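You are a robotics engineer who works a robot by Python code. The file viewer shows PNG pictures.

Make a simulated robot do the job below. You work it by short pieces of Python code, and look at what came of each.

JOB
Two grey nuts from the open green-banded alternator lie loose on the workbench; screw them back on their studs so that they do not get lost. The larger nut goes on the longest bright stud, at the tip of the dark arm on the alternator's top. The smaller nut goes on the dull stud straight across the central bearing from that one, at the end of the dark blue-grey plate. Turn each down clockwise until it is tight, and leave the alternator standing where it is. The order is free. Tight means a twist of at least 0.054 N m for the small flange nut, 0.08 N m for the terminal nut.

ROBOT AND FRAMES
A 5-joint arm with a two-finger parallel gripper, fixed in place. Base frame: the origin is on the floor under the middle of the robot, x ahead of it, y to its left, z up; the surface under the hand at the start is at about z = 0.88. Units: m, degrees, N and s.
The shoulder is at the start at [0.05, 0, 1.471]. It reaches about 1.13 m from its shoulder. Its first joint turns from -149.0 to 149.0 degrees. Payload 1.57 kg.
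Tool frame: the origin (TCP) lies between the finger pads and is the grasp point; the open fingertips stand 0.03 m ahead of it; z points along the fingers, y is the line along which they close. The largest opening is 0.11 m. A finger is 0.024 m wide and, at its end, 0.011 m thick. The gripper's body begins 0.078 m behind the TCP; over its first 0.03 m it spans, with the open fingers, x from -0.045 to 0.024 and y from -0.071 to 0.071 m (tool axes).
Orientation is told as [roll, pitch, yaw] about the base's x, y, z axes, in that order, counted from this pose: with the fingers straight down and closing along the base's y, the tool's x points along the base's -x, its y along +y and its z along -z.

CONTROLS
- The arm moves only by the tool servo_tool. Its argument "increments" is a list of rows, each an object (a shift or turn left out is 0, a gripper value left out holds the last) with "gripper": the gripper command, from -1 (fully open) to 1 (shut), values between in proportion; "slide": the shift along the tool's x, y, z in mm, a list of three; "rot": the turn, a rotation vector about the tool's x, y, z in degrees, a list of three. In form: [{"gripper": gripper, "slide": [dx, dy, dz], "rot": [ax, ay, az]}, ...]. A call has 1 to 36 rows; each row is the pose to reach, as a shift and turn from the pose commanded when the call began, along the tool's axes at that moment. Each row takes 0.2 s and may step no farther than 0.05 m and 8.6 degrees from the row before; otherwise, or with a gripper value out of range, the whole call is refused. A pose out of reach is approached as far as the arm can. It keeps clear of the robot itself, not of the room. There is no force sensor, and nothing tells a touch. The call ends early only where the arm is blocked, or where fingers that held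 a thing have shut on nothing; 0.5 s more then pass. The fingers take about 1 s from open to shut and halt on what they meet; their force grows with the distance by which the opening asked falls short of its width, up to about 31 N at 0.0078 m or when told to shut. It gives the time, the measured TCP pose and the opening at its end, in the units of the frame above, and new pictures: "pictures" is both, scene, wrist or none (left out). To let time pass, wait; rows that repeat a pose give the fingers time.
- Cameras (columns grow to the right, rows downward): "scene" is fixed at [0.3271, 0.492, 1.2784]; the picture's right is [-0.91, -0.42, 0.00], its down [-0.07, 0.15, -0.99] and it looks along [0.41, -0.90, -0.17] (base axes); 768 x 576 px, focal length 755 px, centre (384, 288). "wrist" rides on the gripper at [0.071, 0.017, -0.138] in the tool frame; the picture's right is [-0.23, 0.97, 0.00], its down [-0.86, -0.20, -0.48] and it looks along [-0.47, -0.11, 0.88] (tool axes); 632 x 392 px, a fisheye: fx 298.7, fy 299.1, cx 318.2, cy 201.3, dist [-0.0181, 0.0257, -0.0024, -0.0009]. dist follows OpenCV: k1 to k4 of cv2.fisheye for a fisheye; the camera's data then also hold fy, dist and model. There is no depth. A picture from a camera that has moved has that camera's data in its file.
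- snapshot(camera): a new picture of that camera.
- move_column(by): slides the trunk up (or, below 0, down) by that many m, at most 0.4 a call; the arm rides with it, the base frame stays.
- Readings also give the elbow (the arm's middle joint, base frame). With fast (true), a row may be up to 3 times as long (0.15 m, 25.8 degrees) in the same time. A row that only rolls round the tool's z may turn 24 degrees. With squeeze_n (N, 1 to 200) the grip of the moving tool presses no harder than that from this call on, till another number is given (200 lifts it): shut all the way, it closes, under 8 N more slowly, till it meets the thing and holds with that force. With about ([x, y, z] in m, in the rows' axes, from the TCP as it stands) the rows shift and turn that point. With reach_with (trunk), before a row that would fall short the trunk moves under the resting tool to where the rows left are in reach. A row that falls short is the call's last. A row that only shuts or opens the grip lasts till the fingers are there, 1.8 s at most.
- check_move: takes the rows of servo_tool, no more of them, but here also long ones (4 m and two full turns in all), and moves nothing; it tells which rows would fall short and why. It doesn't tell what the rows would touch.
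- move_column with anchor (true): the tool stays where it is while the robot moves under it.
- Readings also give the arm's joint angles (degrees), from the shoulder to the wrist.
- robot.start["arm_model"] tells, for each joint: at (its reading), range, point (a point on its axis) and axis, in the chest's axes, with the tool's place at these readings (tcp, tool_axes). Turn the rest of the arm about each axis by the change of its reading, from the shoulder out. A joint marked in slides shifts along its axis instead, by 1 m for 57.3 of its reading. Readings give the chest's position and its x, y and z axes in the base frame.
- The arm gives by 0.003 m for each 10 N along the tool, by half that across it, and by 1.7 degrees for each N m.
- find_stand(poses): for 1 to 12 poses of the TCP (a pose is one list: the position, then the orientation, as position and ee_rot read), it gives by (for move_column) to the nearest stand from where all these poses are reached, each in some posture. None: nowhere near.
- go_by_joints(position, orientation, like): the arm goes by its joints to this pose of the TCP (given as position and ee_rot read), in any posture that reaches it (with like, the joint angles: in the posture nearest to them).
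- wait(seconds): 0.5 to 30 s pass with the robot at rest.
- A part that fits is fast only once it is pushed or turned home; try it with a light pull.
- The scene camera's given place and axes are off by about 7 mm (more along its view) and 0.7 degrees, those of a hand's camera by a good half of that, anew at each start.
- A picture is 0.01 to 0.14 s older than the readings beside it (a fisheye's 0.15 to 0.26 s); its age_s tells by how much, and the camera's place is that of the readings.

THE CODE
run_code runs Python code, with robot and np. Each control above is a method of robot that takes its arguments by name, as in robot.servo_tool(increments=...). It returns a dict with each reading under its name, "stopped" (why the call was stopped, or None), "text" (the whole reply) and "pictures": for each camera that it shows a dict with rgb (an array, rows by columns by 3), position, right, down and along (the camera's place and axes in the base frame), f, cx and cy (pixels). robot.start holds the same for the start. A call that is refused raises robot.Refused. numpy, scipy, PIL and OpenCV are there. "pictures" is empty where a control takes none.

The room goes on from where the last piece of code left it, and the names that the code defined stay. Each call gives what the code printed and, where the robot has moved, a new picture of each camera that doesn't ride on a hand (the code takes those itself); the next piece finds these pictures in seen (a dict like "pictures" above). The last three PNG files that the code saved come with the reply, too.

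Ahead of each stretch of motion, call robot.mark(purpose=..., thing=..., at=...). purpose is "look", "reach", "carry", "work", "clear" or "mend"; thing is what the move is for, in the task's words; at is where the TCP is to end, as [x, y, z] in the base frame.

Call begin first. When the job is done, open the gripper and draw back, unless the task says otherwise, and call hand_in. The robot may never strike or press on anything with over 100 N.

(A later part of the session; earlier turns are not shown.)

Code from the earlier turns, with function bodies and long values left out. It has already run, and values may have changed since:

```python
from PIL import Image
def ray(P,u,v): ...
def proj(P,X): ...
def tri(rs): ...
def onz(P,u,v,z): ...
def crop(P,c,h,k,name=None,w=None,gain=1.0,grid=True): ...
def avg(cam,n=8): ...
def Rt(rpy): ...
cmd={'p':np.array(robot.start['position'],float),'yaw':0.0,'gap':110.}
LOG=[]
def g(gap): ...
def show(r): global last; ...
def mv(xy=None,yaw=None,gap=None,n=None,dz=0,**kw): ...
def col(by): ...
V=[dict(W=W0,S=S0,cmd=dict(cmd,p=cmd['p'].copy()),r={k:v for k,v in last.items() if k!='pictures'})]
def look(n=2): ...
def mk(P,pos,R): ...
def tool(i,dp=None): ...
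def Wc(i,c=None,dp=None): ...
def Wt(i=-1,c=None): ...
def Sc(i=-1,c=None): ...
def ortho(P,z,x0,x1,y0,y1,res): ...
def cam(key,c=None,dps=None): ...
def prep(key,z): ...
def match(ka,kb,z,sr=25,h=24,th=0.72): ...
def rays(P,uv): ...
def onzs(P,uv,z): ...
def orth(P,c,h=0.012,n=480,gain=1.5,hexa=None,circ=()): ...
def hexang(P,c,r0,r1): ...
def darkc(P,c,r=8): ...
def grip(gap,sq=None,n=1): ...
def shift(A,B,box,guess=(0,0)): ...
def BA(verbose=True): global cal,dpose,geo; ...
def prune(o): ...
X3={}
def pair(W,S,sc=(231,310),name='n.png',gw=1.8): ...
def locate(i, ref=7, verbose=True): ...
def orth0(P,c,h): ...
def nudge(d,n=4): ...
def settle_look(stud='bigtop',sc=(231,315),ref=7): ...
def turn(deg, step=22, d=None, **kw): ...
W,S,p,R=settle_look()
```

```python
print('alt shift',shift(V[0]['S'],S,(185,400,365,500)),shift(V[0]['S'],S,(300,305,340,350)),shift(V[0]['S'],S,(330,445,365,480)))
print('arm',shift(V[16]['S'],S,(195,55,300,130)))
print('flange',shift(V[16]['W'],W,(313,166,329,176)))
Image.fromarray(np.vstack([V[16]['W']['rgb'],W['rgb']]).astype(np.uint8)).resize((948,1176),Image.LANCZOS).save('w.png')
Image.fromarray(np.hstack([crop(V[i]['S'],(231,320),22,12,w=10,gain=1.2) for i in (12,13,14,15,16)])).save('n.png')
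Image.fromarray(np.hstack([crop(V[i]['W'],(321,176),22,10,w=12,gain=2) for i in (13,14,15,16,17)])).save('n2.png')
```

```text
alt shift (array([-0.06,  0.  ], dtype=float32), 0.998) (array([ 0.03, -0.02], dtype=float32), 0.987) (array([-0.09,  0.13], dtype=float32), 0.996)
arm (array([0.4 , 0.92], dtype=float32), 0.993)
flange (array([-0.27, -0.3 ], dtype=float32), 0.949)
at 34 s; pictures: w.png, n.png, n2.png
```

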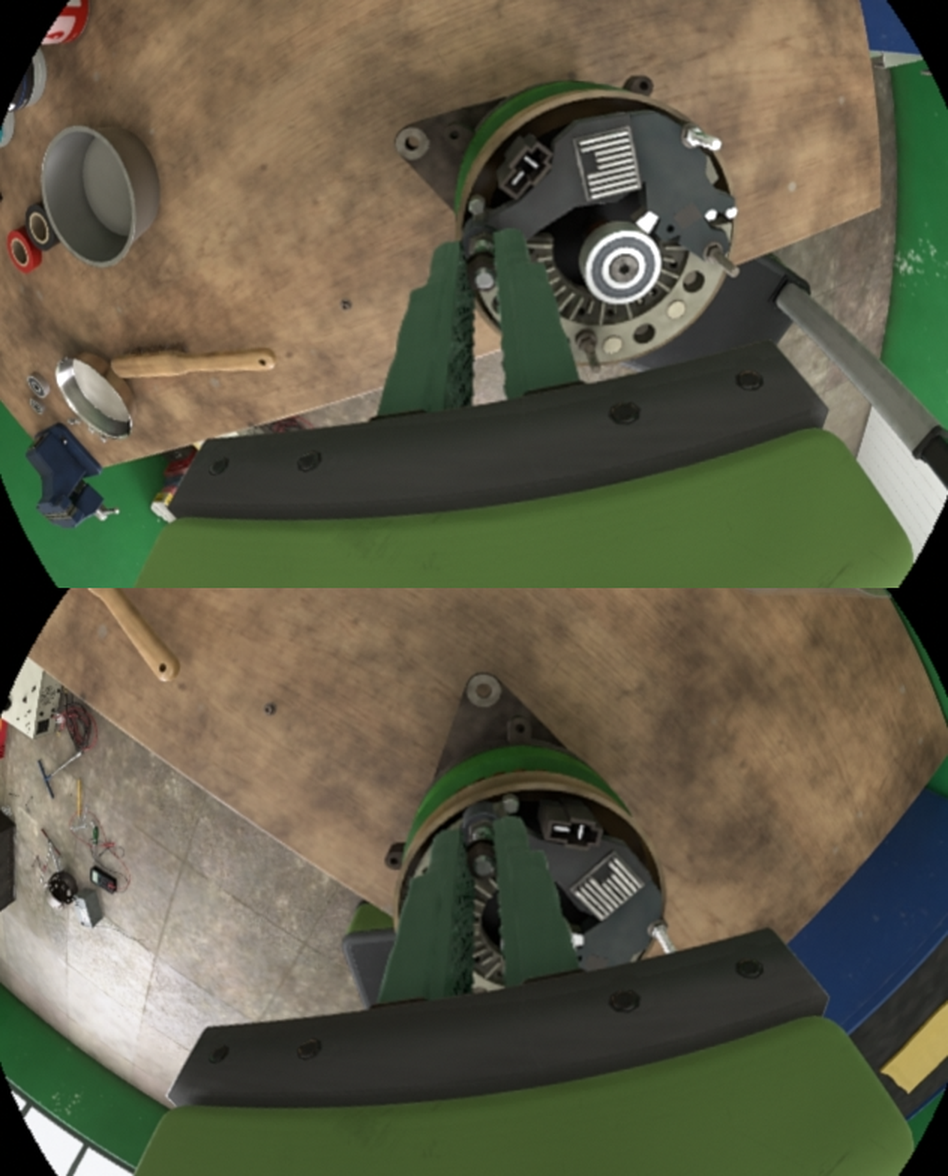

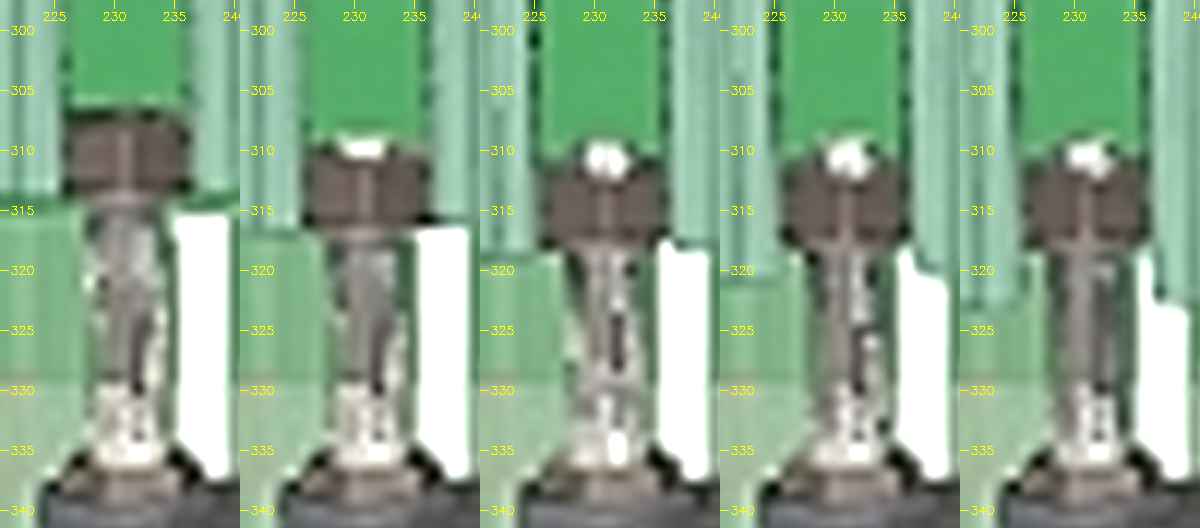

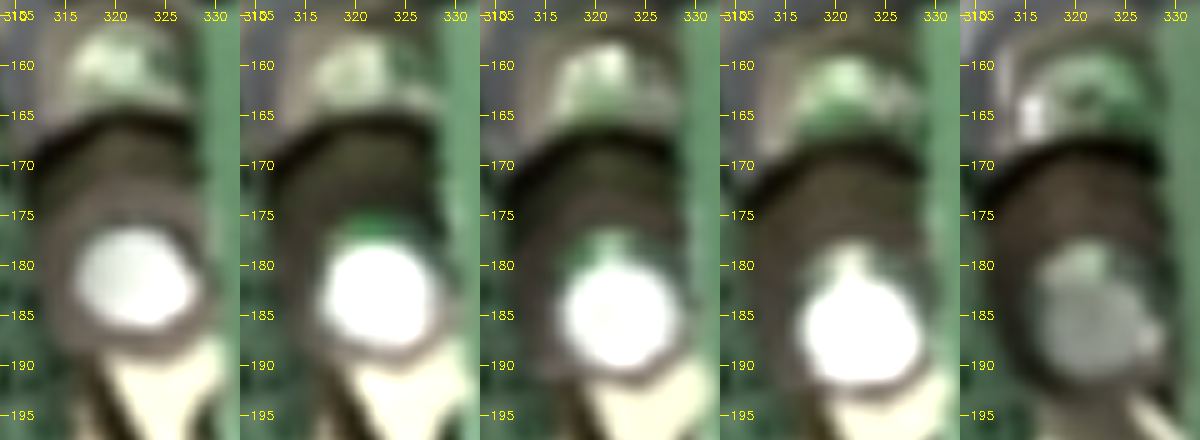

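```python
def prof(T,step):
    n=int(np.ceil(T/step+1));w=np.ones(n);w[0]=w[-1]=0.5
    return np.cumsum(w)/w.sum()*T
def rewind(deg=300,gap=20):
    rows=[{'gripper':g(gap)}]+[{'rot':[0,0,float(-x)]} for x in prof(deg,23.5)]
    r=robot.servo_tool(increments=rows);cmd['yaw']+=deg;cmd['gap']=gap;show(r);return r
rewind()
W,S,p,R=settle_look()
```

```text
t 38.2 pos [0.8468, -0.2321, 1.123] rot [0.0, -0.1, 126.2] gap 0.0204 q [16.3, 0.0, 0.0, 17.8, 0.1, -90.1, -142.5] chest [0.0008, -0.0001, 1.3599] stop None | cmd [ 0.8446 -0.2325  1.1224] 126.0
t 38.7 pos [0.8468, -0.2322, 1.1229] rot [0.0, 0.0, 125.9] gap 0.0204 q [16.3, 0.0, 0.0, 17.8, 0.1, -90.1, -142.4] chest [0.0008, -0.0001, 1.3599] stop None | cmd [ 0.8446 -0.2325  1.1224] 126.0
view 18 cam in tool [ 0.0714  0.0195 -0.1366]
loc 18 194 ['bearing', 's1', 's2', 'hole', 'd1', 'd2', 'pin'] rms 0.73 p [ 845.56 -232.13 1122.  ] [ -0.12  -0.13 126.03] tip [ 845.57 -232.04 1092.  ]
stud top in tool [-0.48 -0.38 14.9 ] actual-cmd [ 0.93  0.39 -0.4 ]
at 39 s; pictures: scene, n.png
```

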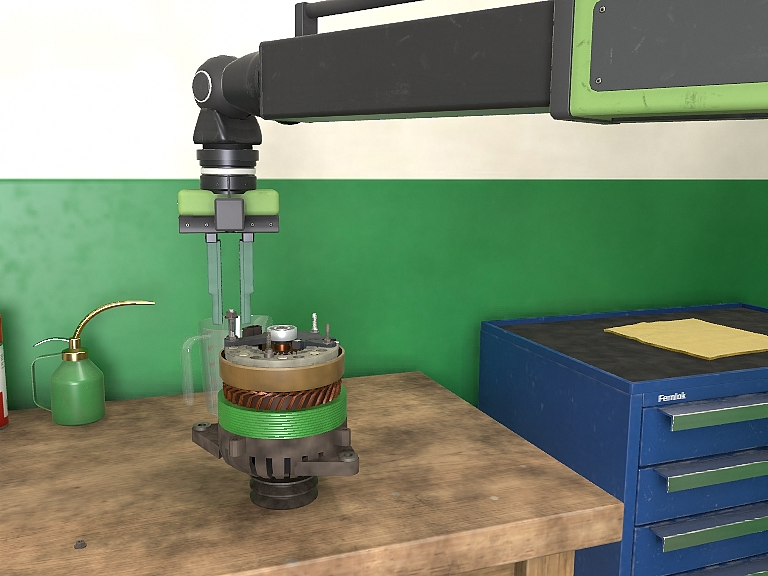

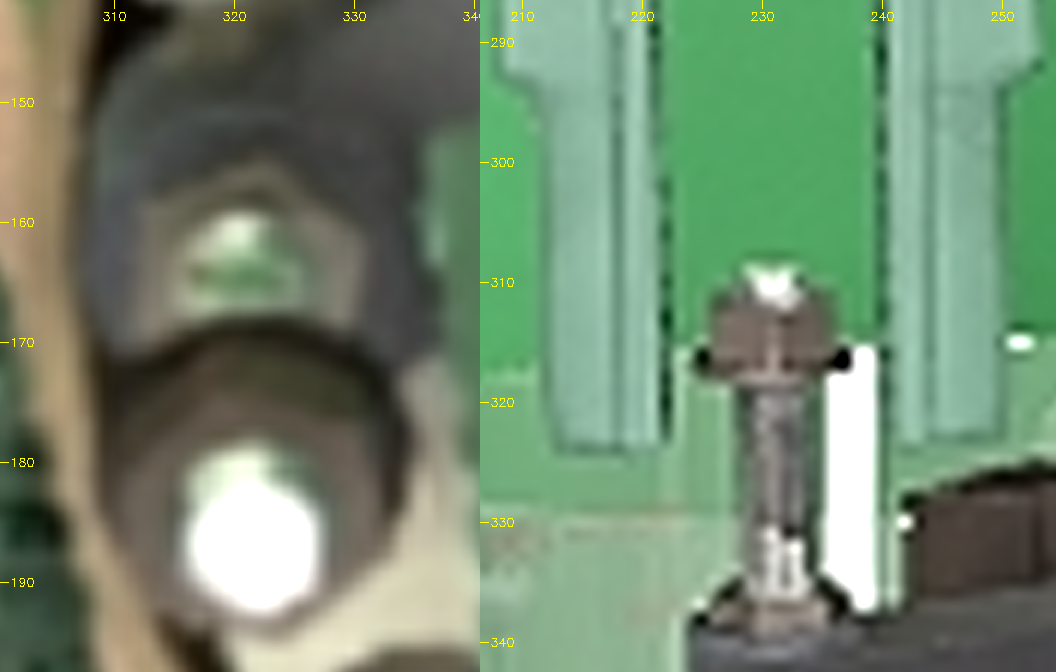

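```python
for i in (13,14,15,16,18):
    im=V[i]['S']['rgb']
    for xs in ((227,228),(234,235)):
        v=(im[305:324,xs[0]:xs[1],1]).mean(1)
        print(i,xs,v.round(0).astype(int))
Image.fromarray(np.hstack([crop(V[i]['S'],(231,316),12,20,w=10,gain=1.2) for i in (14,16,18)])).save('n.png')
```

```text
13 (227, 228) [142 142 144 144 152  76  82  82  80  85  86  60 111 158 159 156 155 153 152]
13 (234, 235) [144 144 144 139 135 108  82  73  74  76  78  69 106  70  76  80  82  87  78]
14 (227, 228) [144 142 142 142 143 153 104  72  81  81  81  82  78  68 172 162 160 157 154]
14 (234, 235) [146 144 142 143 140 132  60  63  81  78  80  82  69  88 103  94  96  90  92]
15 (227, 228) [144 146 145 144 142 150  94  74  66  78  74  78  58  66 176 164 162 158 158]
15 (234, 235) [144 144 143 142 138 120  82  74  75  74  77  80  66  88  94  86  90  82  84]
16 (227, 228) [144 144 145 142 140 150  92  62  72  74  77  76  56  62 172 164 165 161 158]
16 (234, 235) [143 144 144 141 139 120  79  74  71  76  79  80  66  92  88  74  69  72  88]
18 (227, 228) [144 145 144 144 142 142  97  75 100  97  98 104  71  88 165 160 159 160 158]
18 (234, 235) [145 146 145 141 136 126  91  86  81  84  85  88  59  80 100  86  80  90  84]
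at 39 s; pictures: n.png
```

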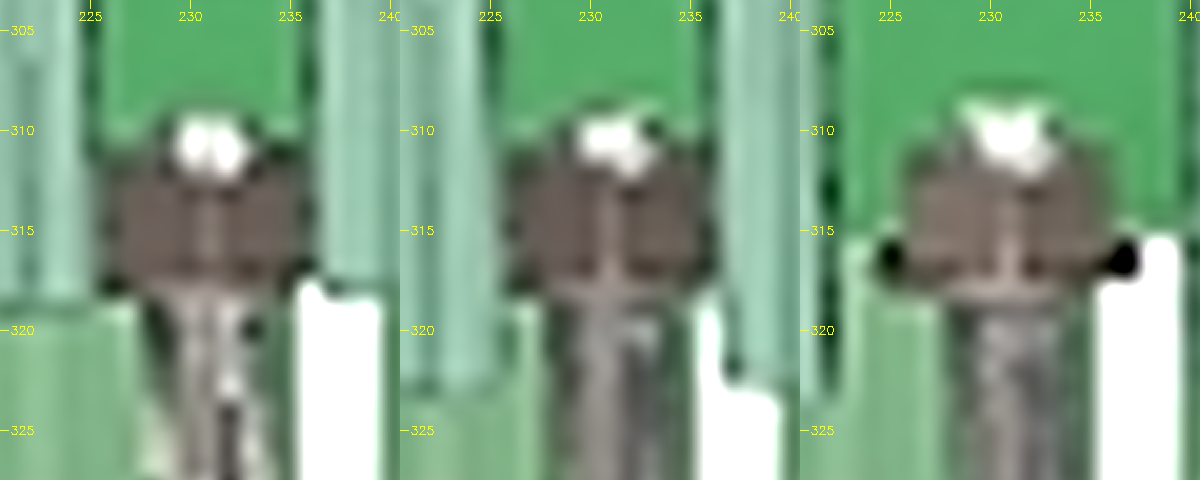

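```python
grip(0,14)
col(-0.001)
turn(300,18)
Wa,Sa=look()
rewind()
W,S,p,R=settle_look()
def nutprof(i,x=227,y0=305,y1=340): print(i,V[i]['S']['rgb'][y0:y1,x,1].round(0).astype(int))
nutprof(18);nutprof(-1)
```

```text
t 39.7 pos [0.847, -0.232, 1.1229] rot [-0.1, 0.0, 125.9] gap 0.0115 q [16.3, 0.0, 0.0, 17.7, 0.2, -90.0, -142.3] chest [0.0009, -0.0001, 1.3599] stop None | cmd [ 0.8446 -0.2325  1.1224] 126.0
t 40.3 pos [0.8469, -0.2316, 1.1228] rot [-0.2, 0.0, 126.0] gap 0.0115 q [16.3, 0.0, 0.0, 17.8, 0.2, -89.9, -142.3] chest [-0.0005, 0.0005, 1.3599] stop None | cmd [ 0.8446 -0.2325  1.1214] 126.0
t 44.5 pos [0.8466, -0.2325, 1.1214] rot [0.0, 0.2, -173.9] gap 0.0114 q [16.3, 0.0, 0.0, 17.7, 0.0, -89.9, 157.7] chest [0.0009, 0.001, 1.3589] stop None | cmd [ 0.8446 -0.2325  1.1214] -174.0
view 19 cam in tool [ 0.0709  0.0172 -0.1361]
t 48.3 pos [0.8469, -0.2329, 1.1218] rot [0.0, -0.1, 126.3] gap 0.0207 q [16.3, 0.0, 0.0, 17.8, 0.0, -90.1, -142.6] chest [0.0006, -0.0013, 1.3601] stop None | cmd [ 0.8446 -0.2325  1.1214] 126.0
t 48.8 pos [0.847, -0.2327, 1.1218] rot [0.0, -0.1, 126.2] gap 0.0207 q [16.3, 0.0, 0.0, 17.8, 0.1, -90.1, -142.5] chest [0.0006, -0.0013, 1.3601] stop None | cmd [ 0.8446 -0.2325  1.1214] 126.0
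view 20 cam in tool [ 0.0702  0.0172 -0.1353]
loc 20 208 ['bearing', 's1', 's2', 'hole', 'd1', 'd2', 'pin'] rms 0.76 p [ 845.86 -232.04 1120.89] [ -0.1   -0.09 126.19] tip [ 845.87 -231.97 1090.89]
stud top in tool [-0.6  -0.09 13.79] actual-cmd [ 1.22  0.47 -0.51]
18 [144 145 144 144 142 142  97  75 100  97  98 104  71  88 165 160 159 160 158 159 160 159 158 156 151 164 166 167 169 171 128  25  97  99  47]
-1 [144 145 144 144 142 144  96  74 103  98  99 106  70 110 161 158 160 162 160 157 158 158 158 158 149 164 166 168 169 174 126  28 102 104  56]
at 49 s; pictures: scene, n.png
```

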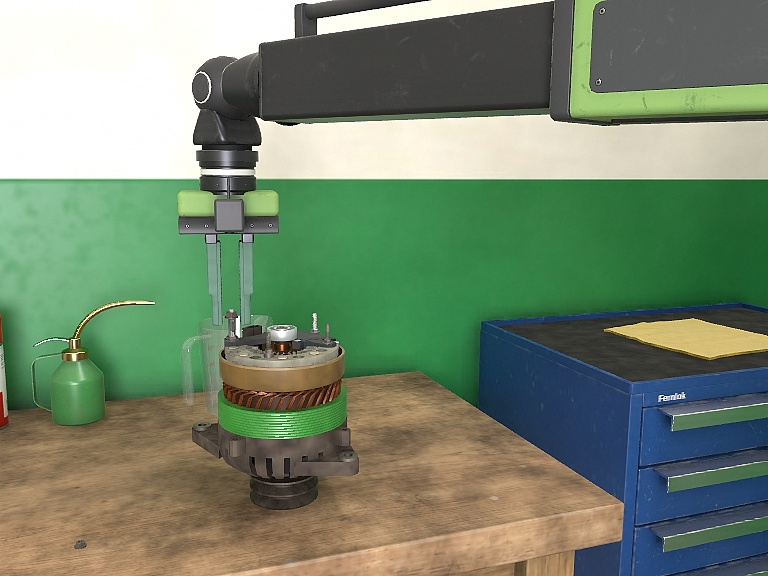

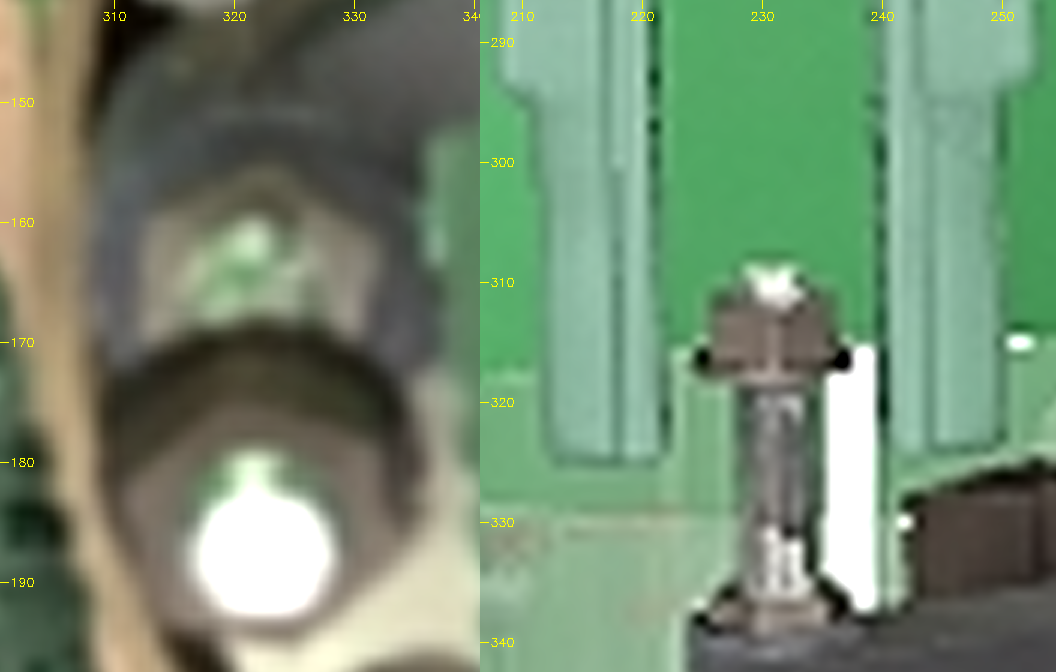

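```python
grip(0,14)
Wa,Sa=look()
turn(25,8)
show(robot.wait(seconds=0.5))
W,S=look()
Image.fromarray(np.hstack([crop(V[i]['W'],(321,180),18,14,w=14,gain=2.5) for i in (20,-2,-1)])).save('n.png')
Image.fromarray(np.hstack([crop(V[i]['S'],(231,316),12,16,w=13,gain=1.2) for i in (20,-2,-1)])).save('n2.png')
```

```text
t 49.8 pos [0.8469, -0.2327, 1.1218] rot [0.0, -0.1, 126.2] gap 0.0117 q [16.3, 0.0, 0.0, 17.8, 0.1, -90.0, -142.5] chest [0.0006, -0.0013, 1.3601] stop None | cmd [ 0.8446 -0.2325  1.1214] 126.0
view 21 cam in tool [ 0.0702  0.0174 -0.1353]
t 51.5 pos [0.847, -0.2328, 1.1218] rot [-0.2, 0.1, 100.9] gap 0.0127 q [16.3, 0.0, 0.0, 17.7, 0.0, -89.6, -117.3] chest [0.0006, -0.0013, 1.3601] stop None | cmd [ 0.8446 -0.2325  1.1214] 101.0
t 52.0 pos [0.847, -0.2329, 1.1218] rot [-0.2, 0.1, 100.9] gap 0.0127 q [16.3, 0.0, 0.0, 17.7, 0.0, -89.6, -117.3] chest [0.0007, -0.0013, 1.3601] stop None | cmd [ 0.8446 -0.2325  1.1214] 101.0
view 22 cam in tool [ 0.0724  0.0173 -0.1367]
at 52 s; pictures: scene, n.png, n2.png
```

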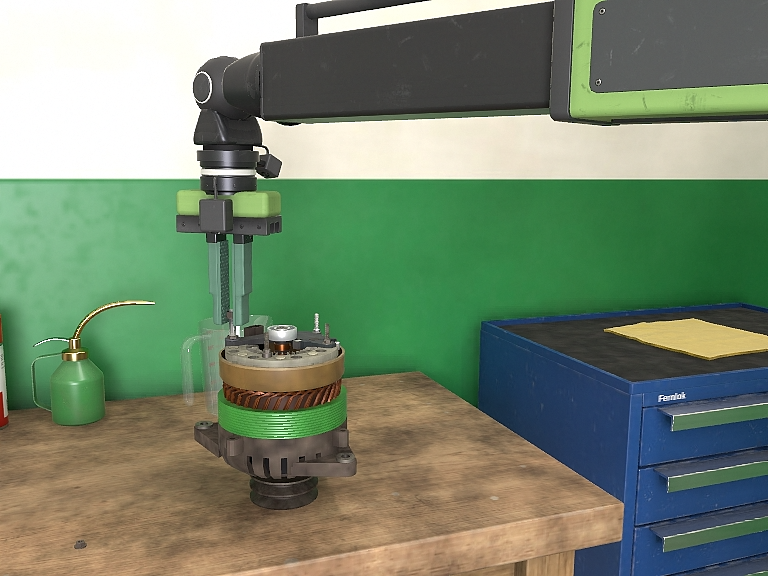

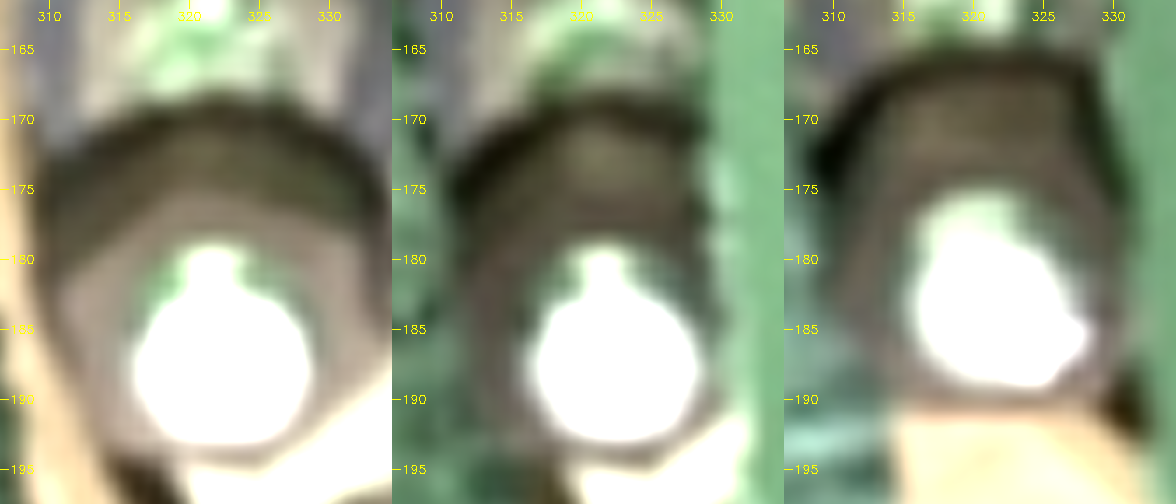

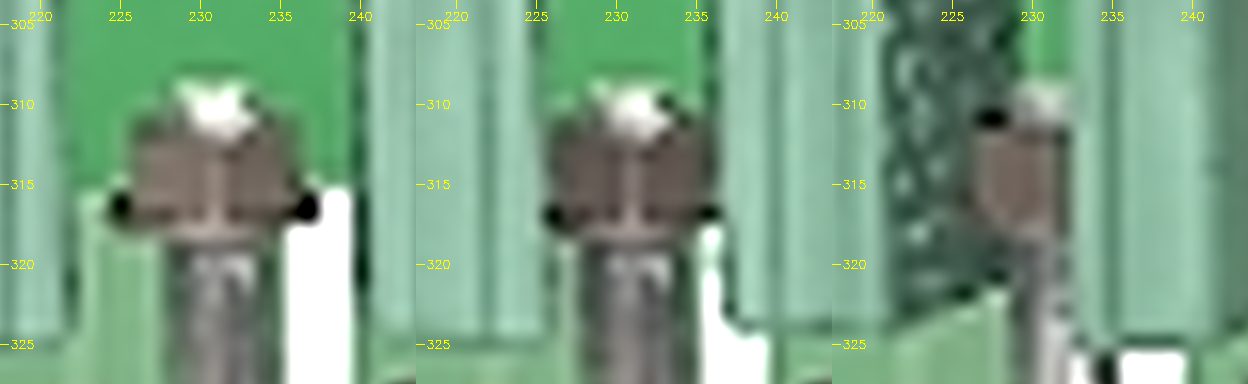

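```python
for i in (13,14,16,17,18,19,20,21,22):
    print(i,'earR',shift(V[0]['S'],V[i]['S'],(330,445,365,480))[0],'earL',shift(V[0]['S'],V[i]['S'],(186,417,216,450))[0],'studs',shift(V[0]['S'],V[i]['S'],(305,305,322,328))[0],'pulley',shift(V[0]['S'],V[i]['S'],(244,485,324,515))[0],'bearing',shift(V[0]['S'],V[i]['S'],(272,318,303,340))[0])
ims=[]
for i,c in ((16,(322.3,186.3)),(18,(321.7,186.7)),(20,(322.2,187.6)),(22,(321.3,183.3))):
    X=onz(Wc(i),*c,1.1071);X[2]=1.1047
    ims.append(orth(Wc(i),X,n=300,gain=2.2,hexa=(0.012,216)))
    print(i,hexang(Wc(i),X,0.0058,0.007))
Image.fromarray(np.hstack(ims)).save('n.png')
for c,r in LOG[-12:]: print(r['clock'],r['finger_gap'],r['stopped'])
print(LOG[-2][1]['text'])
```

```text
13 earR [-0.01  0.06] earL [ 0.04 -0.04] studs [ 0.03 -0.02] pulley [-0.    0.04] bearing [0.05 0.  ]
14 earR [ 0.31 -0.11] earL [-0.19  0.1 ] studs [-0.29  0.02] pulley [-0.01  0.02] bearing [0.1 0. ]
16 earR [-0.01  0.04] earL [ 0.06 -0.02] studs [-0.03  0.01] pulley [-0.02  0.02] bearing [ 0.04 -0.02]
17 earR [-0.09  0.13] earL [ 0.18 -0.07] studs [ 0.07 -0.03] pulley [0.   0.02] bearing [ 0.02 -0.01]
18 earR [-0.1   0.12] earL [ 0.18 -0.07] studs [0.06 0.01] pulley [-0.    0.03] bearing [ 0.01 -0.02]
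19 earR [-0.11  0.19] earL [ 0.31 -0.14] studs [ 0.37 -0.21] pulley [0.03 0.02] bearing [ 0.05 -0.  ]
20 earR [-0.15  0.19] earL [ 0.32 -0.15] studs [ 0.29 -0.06] pulley [-0.02  0.03] bearing [ 0.04 -0.01]
21 earR [-0.13  0.18] earL [ 0.28 -0.14] studs [ 0.29 -0.04] pulley [-0.01  0.01] bearing [ 0.04 -0.02]
22 earR [-2.4   1.17] earL [ 2.24 -1.29] studs [2.17 0.01] pulley [0.   0.06] bearing [ 0.05 -0.05]
16 [(np.float64(5.8), np.float64(21.7), np.float64(2.0)), (np.float64(6.1), np.float64(22.2), np.float64(1.9)), (np.float64(6.4), np.float64(23.9), np.float64(1.5)), (np.float64(6.7), np.float64(28.2), np.float64(1.2)), (np.float64(7.0), np.float64(33.6), np.float64(1.6))]
18 [(np.float64(5.8), np.float64(21.8), np.float64(1.2)), (np.float64(6.1), np.float64(25.0), np.float64(2.1)), (np.float64(6.4), np.float64(26.3), np.float64(3.3)), (np.float64(6.7), np.float64(27.6), np.float64(3.7)), (np.float64(7.0), np.float64(29.0), np.float64(3.4))]
20 [(np.float64(5.8), np.float64(25.9), np.float64(1.9)), (np.float64(6.1), np.float64(26.2), np.float64(3.1)), (np.float64(6.4), np.float64(26.0), np.float64(4.2)), (np.float64(6.7), np.float64(25.9), np.float64(4.7)), (np.float64(7.0), np.float64(26.8), np.float64(4.2))]
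22 [(np.float64(5.8), np.float64(32.8), np.float64(0.5)), (np.float64(6.1), np.float64(38.7), np.float64(0.6)), (np.float64(6.4), np.float64(41.8), np.float64(0.7)), (np.float64(6.7), np.float64(45.0), np.float64(0.4)), (np.float64(7.0), np.float64(16.3), np.float64(0.4))]
33.9 0.0115 None
34.4 0.0115 None
38.2 0.0204 None
38.7 0.0204 None
39.7 0.0115 None
40.3 0.0115 None
44.5 0.0114 None
48.3 0.0207 None
48.8 0.0207 None
49.8 0.0117 None
51.5 0.0127 None
52.0 0.0127 None
clock: 51.5
position: [0.847, -0.2328, 1.1218]
ee_rot: [-0.2, 0.1, 100.9]
finger_gap: 0.0127
joint angles: [16.3, 0.0, 0.0, 17.7, 0.0, -89.6, -117.3]
elbow: [0.7506, -0.2058, 1.3577]
joints allow a turn about the tool's z of: [290.0, -50.0]
trunk travel left (down, up): [-0.854, 0.116]
chest position: [0.0006, -0.0013, 1.3601]
chest axes: [[1.0, 0.0, 0.0], [0.0, 1.0, 0.0], [0.0, 0.0, 1.0]]
at 52 s; pictures: n.png
```

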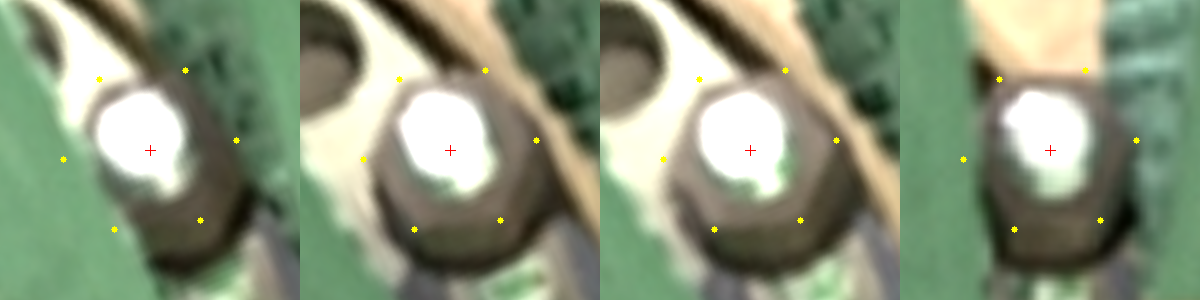

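```python
robot.mark(purpose='work',thing='light pull on the larger nut',at=[0.8456,-0.2315,1.1235])
col(0.002)
show(robot.wait(seconds=0.5))
W,S=look()
for x in (227,228,230):
    nutprof(22,x,305,325);nutprof(-1,x,305,325)
print('arm',shift(V[22]['S'],S,(195,55,300,130)),'body',shift(V[22]['S'],S,(175,185,285,240)),'root',shift(V[22]['S'],S,(560,20,760,120)))
Image.fromarray(np.hstack([crop(V[i]['W'],(321,180),18,14,w=14,gain=2.5) for i in (-2,-1)])).save('n.png')
Image.fromarray(np.hstack([crop(V[i]['S'],(231,316),12,16,w=13,gain=1.2) for i in (-2,-1)])).save('n2.png')
for i in range(11,21): print(i,round(V[i]['cmd']['p'][2]*1000,1),'wrist',shift(V[i-1]['S'],V[i]['S'],(195,45,300,120),(0,2))[0],'root',shift(V[i-1]['S'],V[i]['S'],(545,60,760,125),(0,2))[0])
```

```text
t 53.0 pos [0.8462, -0.2329, 1.1223] rot [-0.1, 0.0, 100.9] gap 0.0127 q [16.3, 0.0, 0.0, 17.7, 0.0, -89.9, -117.2] chest [0.0011, -0.0007, 1.3623] stop None | cmd [ 0.8446 -0.2325  1.1234] 101.0
t 53.5 pos [0.846, -0.2328, 1.1225] rot [-0.1, 0.0, 101.0] gap 0.0127 q [16.3, 0.0, 0.0, 17.7, 0.0, -89.9, -117.2] chest [0.0009, -0.0006, 1.3622] stop None | cmd [ 0.8446 -0.2325  1.1234] 101.0
view 23 cam in tool [ 0.0713  0.0173 -0.1372]
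22 [ 94 101  72  70  79  72  16  92  92  92  94  92  71  72  66  60  71 129 149 144]
-1 [ 72  74  68  78  66  73  92  94  92  94  97  68  96  86  78  52 168 148 148 144]
22 [ 74  40  72  85  72  71   8  90  87  86  84  86  96  78  54  67  46 170 153 151]
-1 [ 62  74  69  64  52  83  76  84  84  86  89  67  98  68  47 134 164 156 156 154]
22 [152 150 149 139 167 133 109  66  84  82  80  78  90 114  76  82  80  82  89  92]
-1 [147 151 150 144 152 145  88  76  82  84  83  70 116  88  94  99  70  82  92  95]
arm (array([-0.75, -1.76], dtype=float32), 0.991) body (array([-0.45, -1.73], dtype=float32), 0.988) root (array([-0.04, -2.99], dtype=float32), 0.992)
11 1136.9 wrist [0.47 5.16] root [-0.13  7.69]
12 1134.4 wrist [0.04 2.14] root [0.06 3.06]
13 1131.4 wrist [0.07 3.28] root [-0.23  4.94]
14 1128.4 wrist [-1.2  2.4] root [0.67 4.01]
15 1125.4 wrist [0.09 2.56] root [0.08 3.79]
16 1122.4 wrist [-0.03  2.33] root [-0.37  3.59]
17 1122.4 wrist [0.38 0.83] root [-0.92  1.11]
18 1122.4 wrist [ 0.13 -0.05] root [ 0.17 -0.01]
19 1121.4 wrist [0.35 1.32] root [0.11 2.26]
20 1121.4 wrist [-0.65 -0.43] root [-0.18 -0.86]
at 54 s; pictures: scene, n.png, n2.png
```

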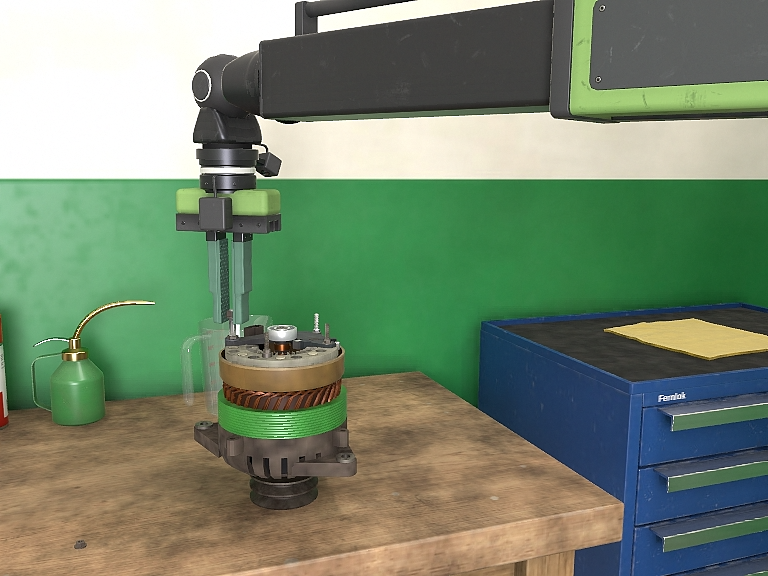

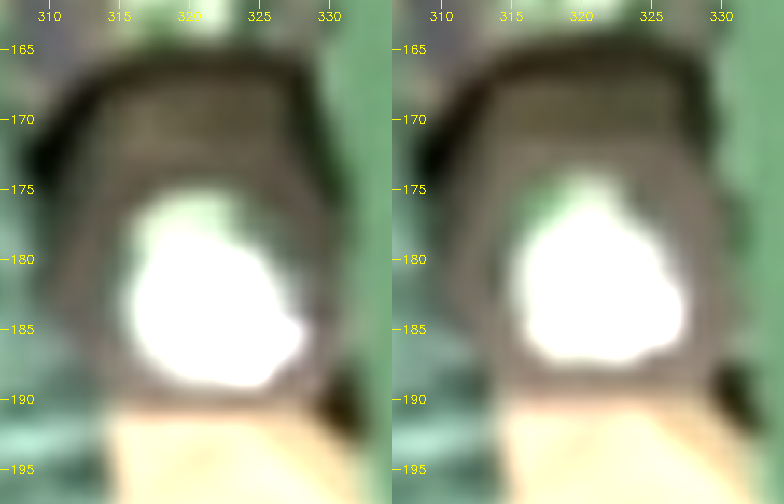

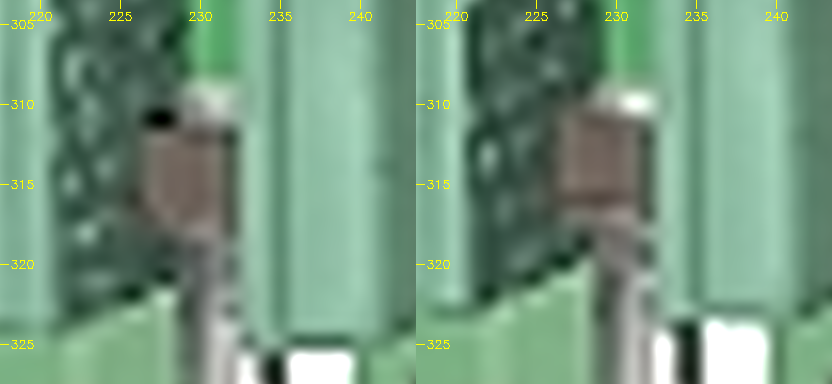

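```python
col(0.002)
show(robot.wait(seconds=0.5))
W,S=look()
for x in (227,228,230):
    nutprof(23,x,305,325);nutprof(-1,x,305,325)
print('arm',shift(V[23]['S'],S,(195,55,300,130)),'body',shift(V[23]['S'],S,(175,185,285,240)),'root',shift(V[23]['S'],S,(560,20,760,120)))
Image.fromarray(np.hstack([crop(V[i]['W'],(321,180),18,14,w=14,gain=2.5) for i in (-3,-2,-1)])).save('n.png')
Image.fromarray(np.hstack([crop(V[i]['S'],(231,316),12,16,w=13,gain=1.2) for i in (-3,-2,-1)])).save('n2.png')
```

```text
t 54.1 pos [0.8477, -0.233, 1.1251] rot [-0.1, -0.1, 100.9] gap 0.0127 q [16.3, 0.0, 0.0, 17.7, 0.0, -89.9, -117.2] chest [-0.0003, -0.0003, 1.3638] stop None | cmd [ 0.8446 -0.2325  1.1254] 101.0
t 54.6 pos [0.8477, -0.233, 1.1251] rot [-0.1, -0.1, 100.9] gap 0.0127 q [16.3, 0.0, 0.0, 17.7, 0.0, -89.9, -117.2] chest [-0.0003, -0.0003, 1.3637] stop None | cmd [ 0.8446 -0.2325  1.1254] 101.0
view 24 cam in tool [ 0.0704  0.0204 -0.1369]
23 [ 72  74  68  78  66  73  92  94  92  94  97  68  96  86  78  52 168 148 148 144]
-1 [ 68  82  68  79 105  84  90  92  96  65  84  68  76  49 134 154 147 147 148 147]
23 [ 62  74  69  64  52  83  76  84  84  86  89  67  98  68  47 134 164 156 156 154]
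-1 [ 96  92  72  86  92  85  82  84  84  83 106  78  49  58 174 156 152 153 156 152]
23 [147 151 150 144 152 145  88  76  82  84  83  70 116  88  94  99  70  82  92  95]
-1 [150 152 155  86 146  74  80  84  83  76 110  86  78  96 100 103  79  89 104 106]
arm (array([ 0.23, -1.81], dtype=float32), 0.992) body (array([ 0.13, -1.63], dtype=float32), 0.987) root (array([ 0.25, -2.97], dtype=float32), 0.983)
at 55 s; pictures: scene, n.png, n2.png
```

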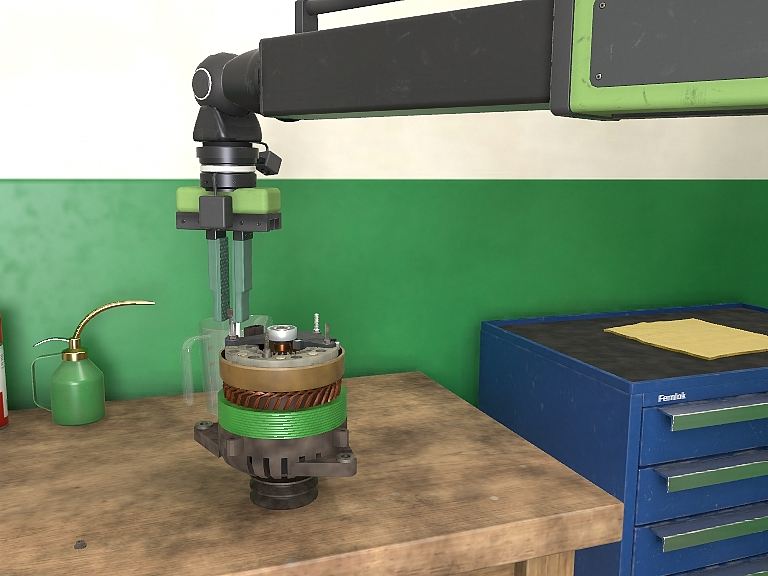

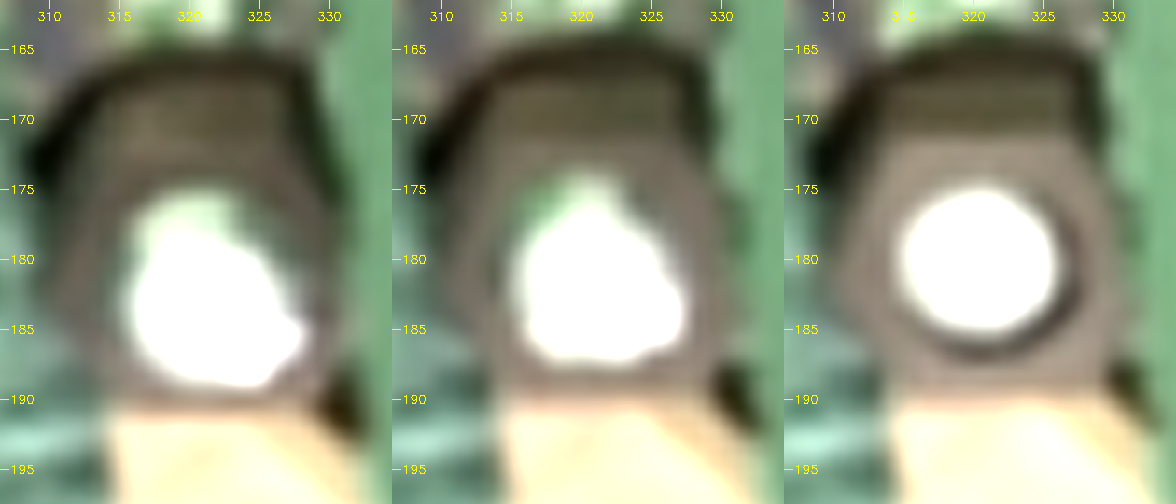

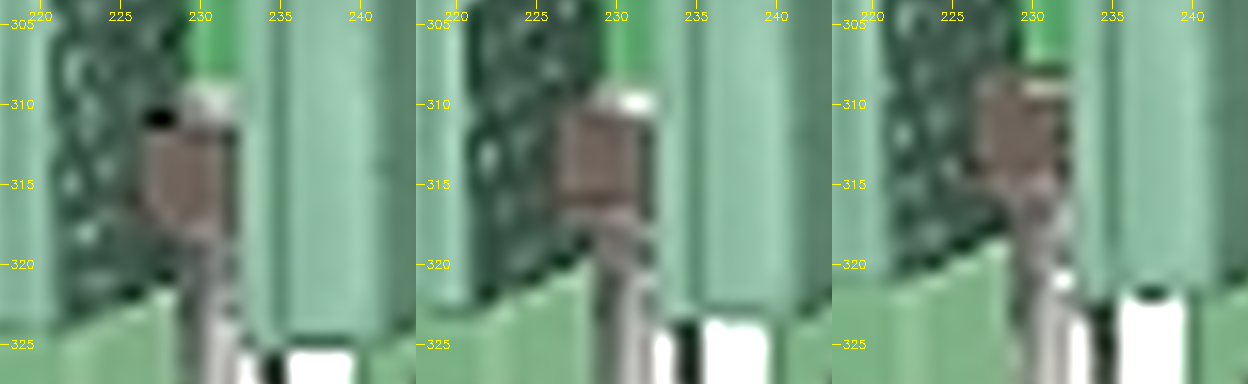

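```python
robot.mark(purpose='mend',thing='grip the larger nut anew and seat it again',at=[0.8456,-0.2315,1.124])
rows=[{'gripper':g(20)}]+[{'rot':[0,0,float(x)]} for x in prof(36,14)]
r=robot.servo_tool(increments=rows);cmd['yaw']-=36;cmd['gap']=20;show(r)
show(robot.wait(seconds=0.5))
W,S=look()
Image.fromarray(np.hstack([crop(V[i]['W'],(321,180),18,14,w=18,gain=2.2) for i in (20,-1)])).save('n.png')
crop(S,(231,316),20,16,'n2.png',gain=1.2);
```

```text
t 56.4 pos [0.8462, -0.2337, 1.1248] rot [-0.2, 0.2, 65.1] gap 0.0203 q [16.3, 0.0, 0.0, 17.7, -0.1, -89.8, -81.4] chest [-0.0003, -0.0003, 1.3637] stop None | cmd [ 0.8446 -0.2325  1.1254] 65.0
t 56.9 pos [0.8462, -0.2337, 1.1248] rot [-0.2, 0.2, 65.1] gap 0.0203 q [16.3, 0.0, 0.0, 17.7, -0.1, -89.8, -81.4] chest [-0.0003, -0.0003, 1.3637] stop None | cmd [ 0.8446 -0.2325  1.1254] 65.0
view 25 cam in tool [ 0.0711  0.0166 -0.1366]
at 57 s; pictures: scene, n.png, n2.png
```

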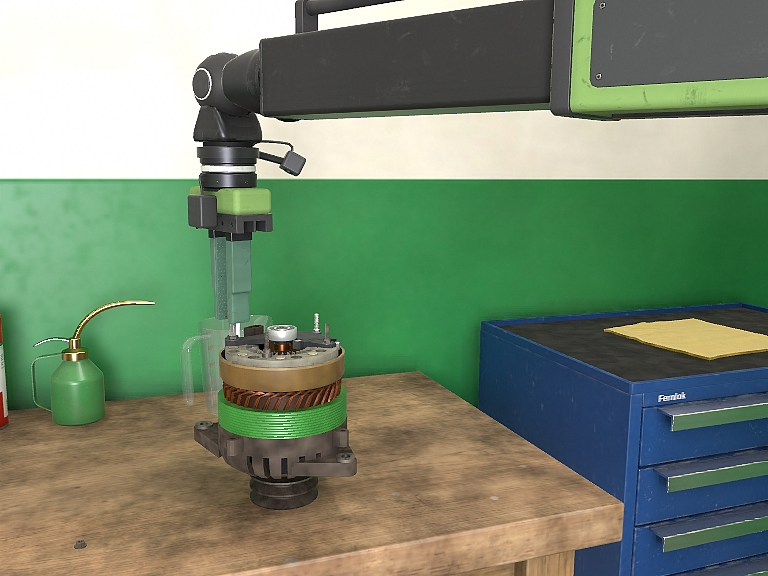

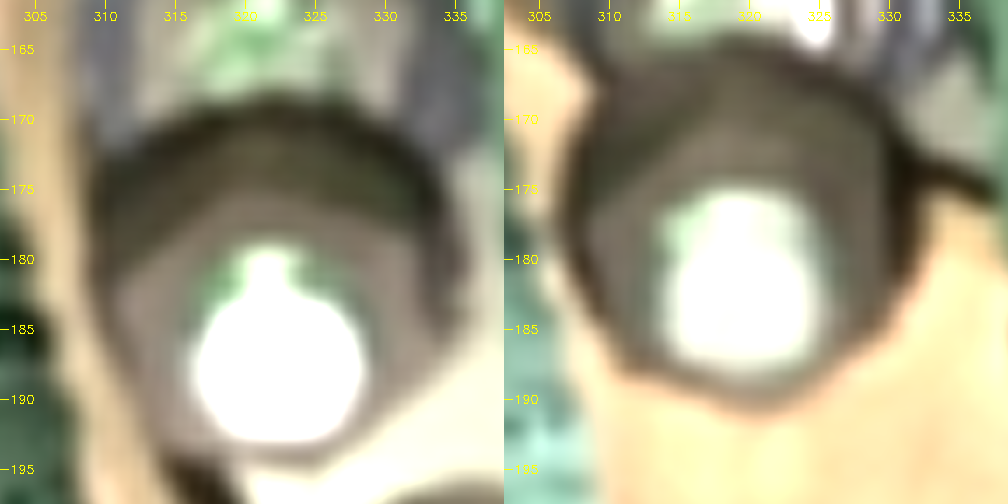

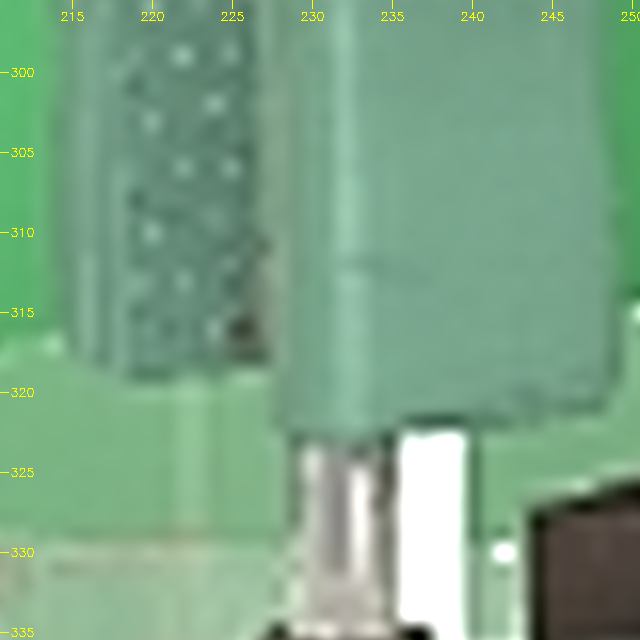

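```python
r=robot.servo_tool(increments=[{'rot':[0,0,4.]},{'rot':[0,0,8.]},{'rot':[0,0,8.],'gripper':1}],squeeze_n=200);cmd['yaw']-=8;cmd['gap']=0;show(r)
Wa,Sa=look()
col(0.003)
show(robot.wait(seconds=0.5))
W,S=look()
Image.fromarray(np.hstack([crop(V[i]['W'],(321,180),18,14,w=14,gain=2.2) for i in (-3,-2,-1)])).save('n.png')
def alt(i=-1): print('earR',shift(V[0]['S'],V[i]['S'],(330,445,365,480))[0],'earL',shift(V[0]['S'],V[i]['S'],(186,417,216,450))[0],'pulley',shift(V[0]['S'],V[i]['S'],(244,485,324,515))[0])
def armz(i=-2,j=-1,gs=0): print('arm moved up mm',round(-shift(V[i]['S'],V[j]['S'],(545,60,760,125),(0,-gs*1.5))[0][1]/1.5,2))
alt(-2);alt();armz(gs=3)
```

```text
t 58.1 pos [0.8463, -0.2335, 1.1247] rot [-0.2, 0.0, 57.1] gap 0.0111 q [16.3, 0.0, 0.0, 17.7, -0.1, -89.8, -73.5] chest [-0.0002, -0.0002, 1.3637] stop None | cmd [ 0.8446 -0.2325  1.1254] 57.0
view 26 cam in tool [ 0.0713  0.0157 -0.1364]
t 58.8 pos [0.8477, -0.232, 1.1274] rot [-0.2, 0.1, 57.1] gap 0.0111 q [16.3, 0.0, 0.0, 17.7, -0.1, -89.8, -73.5] chest [-0.0002, -0.0011, 1.3657] stop None | cmd [ 0.8446 -0.2325  1.1284] 57.0
t 59.3 pos [0.8478, -0.232, 1.1274] rot [-0.2, 0.1, 57.1] gap 0.0111 q [16.3, 0.0, 0.0, 17.7, -0.1, -89.8, -73.5] chest [-0.0002, -0.0011, 1.3656] stop None | cmd [ 0.8446 -0.2325  1.1284] 57.0
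view 27 cam in tool [ 0.073   0.0182 -0.137 ]
earR [-0.93  0.51] earL [ 0.89 -0.58] pulley [-0.02  0.03]
earR [-0.95  0.51] earL [ 0.88 -0.56] pulley [-0.01  0.02]
arm moved up mm 2.91
at 59 s; pictures: scene, n.png
```

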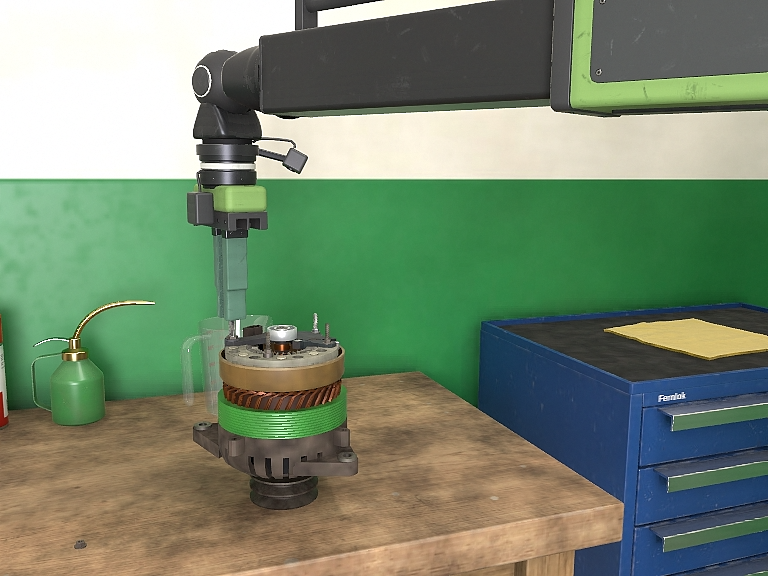

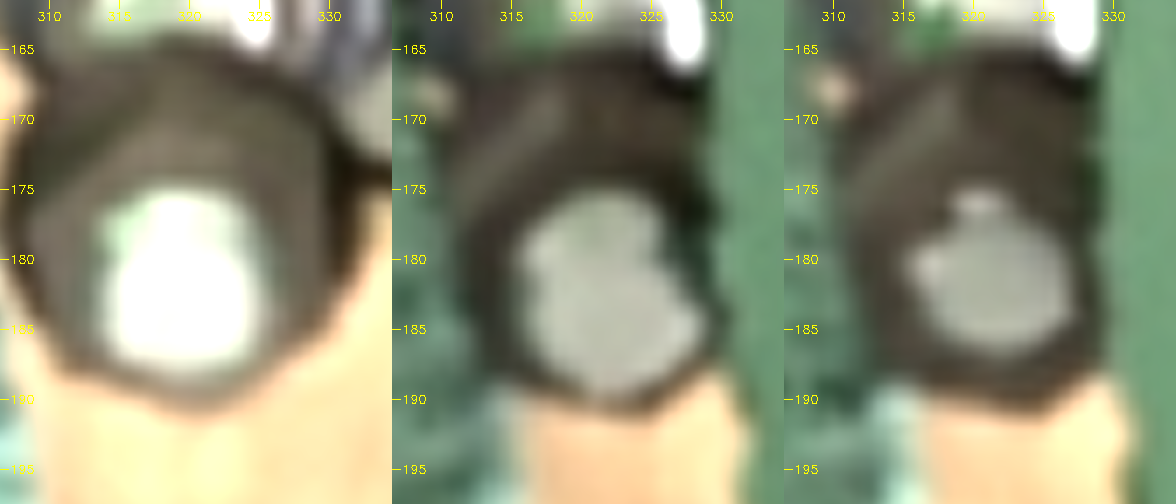

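```python
col(0.009)
W,S,p,R=settle_look(ref=[7,0])
alt()
```

```text
t 60.1 pos [0.8464, -0.2341, 1.1376] rot [-0.2, 0.0, 57.1] gap 0.0111 q [16.3, 0.0, 0.0, 17.7, -0.1, -89.8, -73.5] chest [-0.0004, -0.0001, 1.3755] stop None | cmd [ 0.8446 -0.2325  1.1374] 57.0
t 60.6 pos [0.8465, -0.2341, 1.1375] rot [-0.2, 0.0, 57.1] gap 0.0111 q [16.3, 0.0, 0.0, 17.7, -0.1, -89.8, -73.5] chest [-0.0004, -0.0001, 1.3754] stop None | cmd [ 0.8446 -0.2325  1.1374] 57.0
view 28 cam in tool [ 0.0727  0.0169 -0.1358]
loc 28 56 ['bearing', 'hole', 'd1', 'd2'] rms 0.84 p [ 845.99 -233.37 1137.59] [-0.08 -0.07 57.36] tip [ 846.05 -233.37 1107.59]
stud top in tool [-1.34  1.4  30.49] actual-cmd [ 1.36 -0.85  0.19]
earR [-0.93  0.54] earL [ 0.9  -0.57] pulley [-0.    0.01]
at 61 s; pictures: scene, n.png
```

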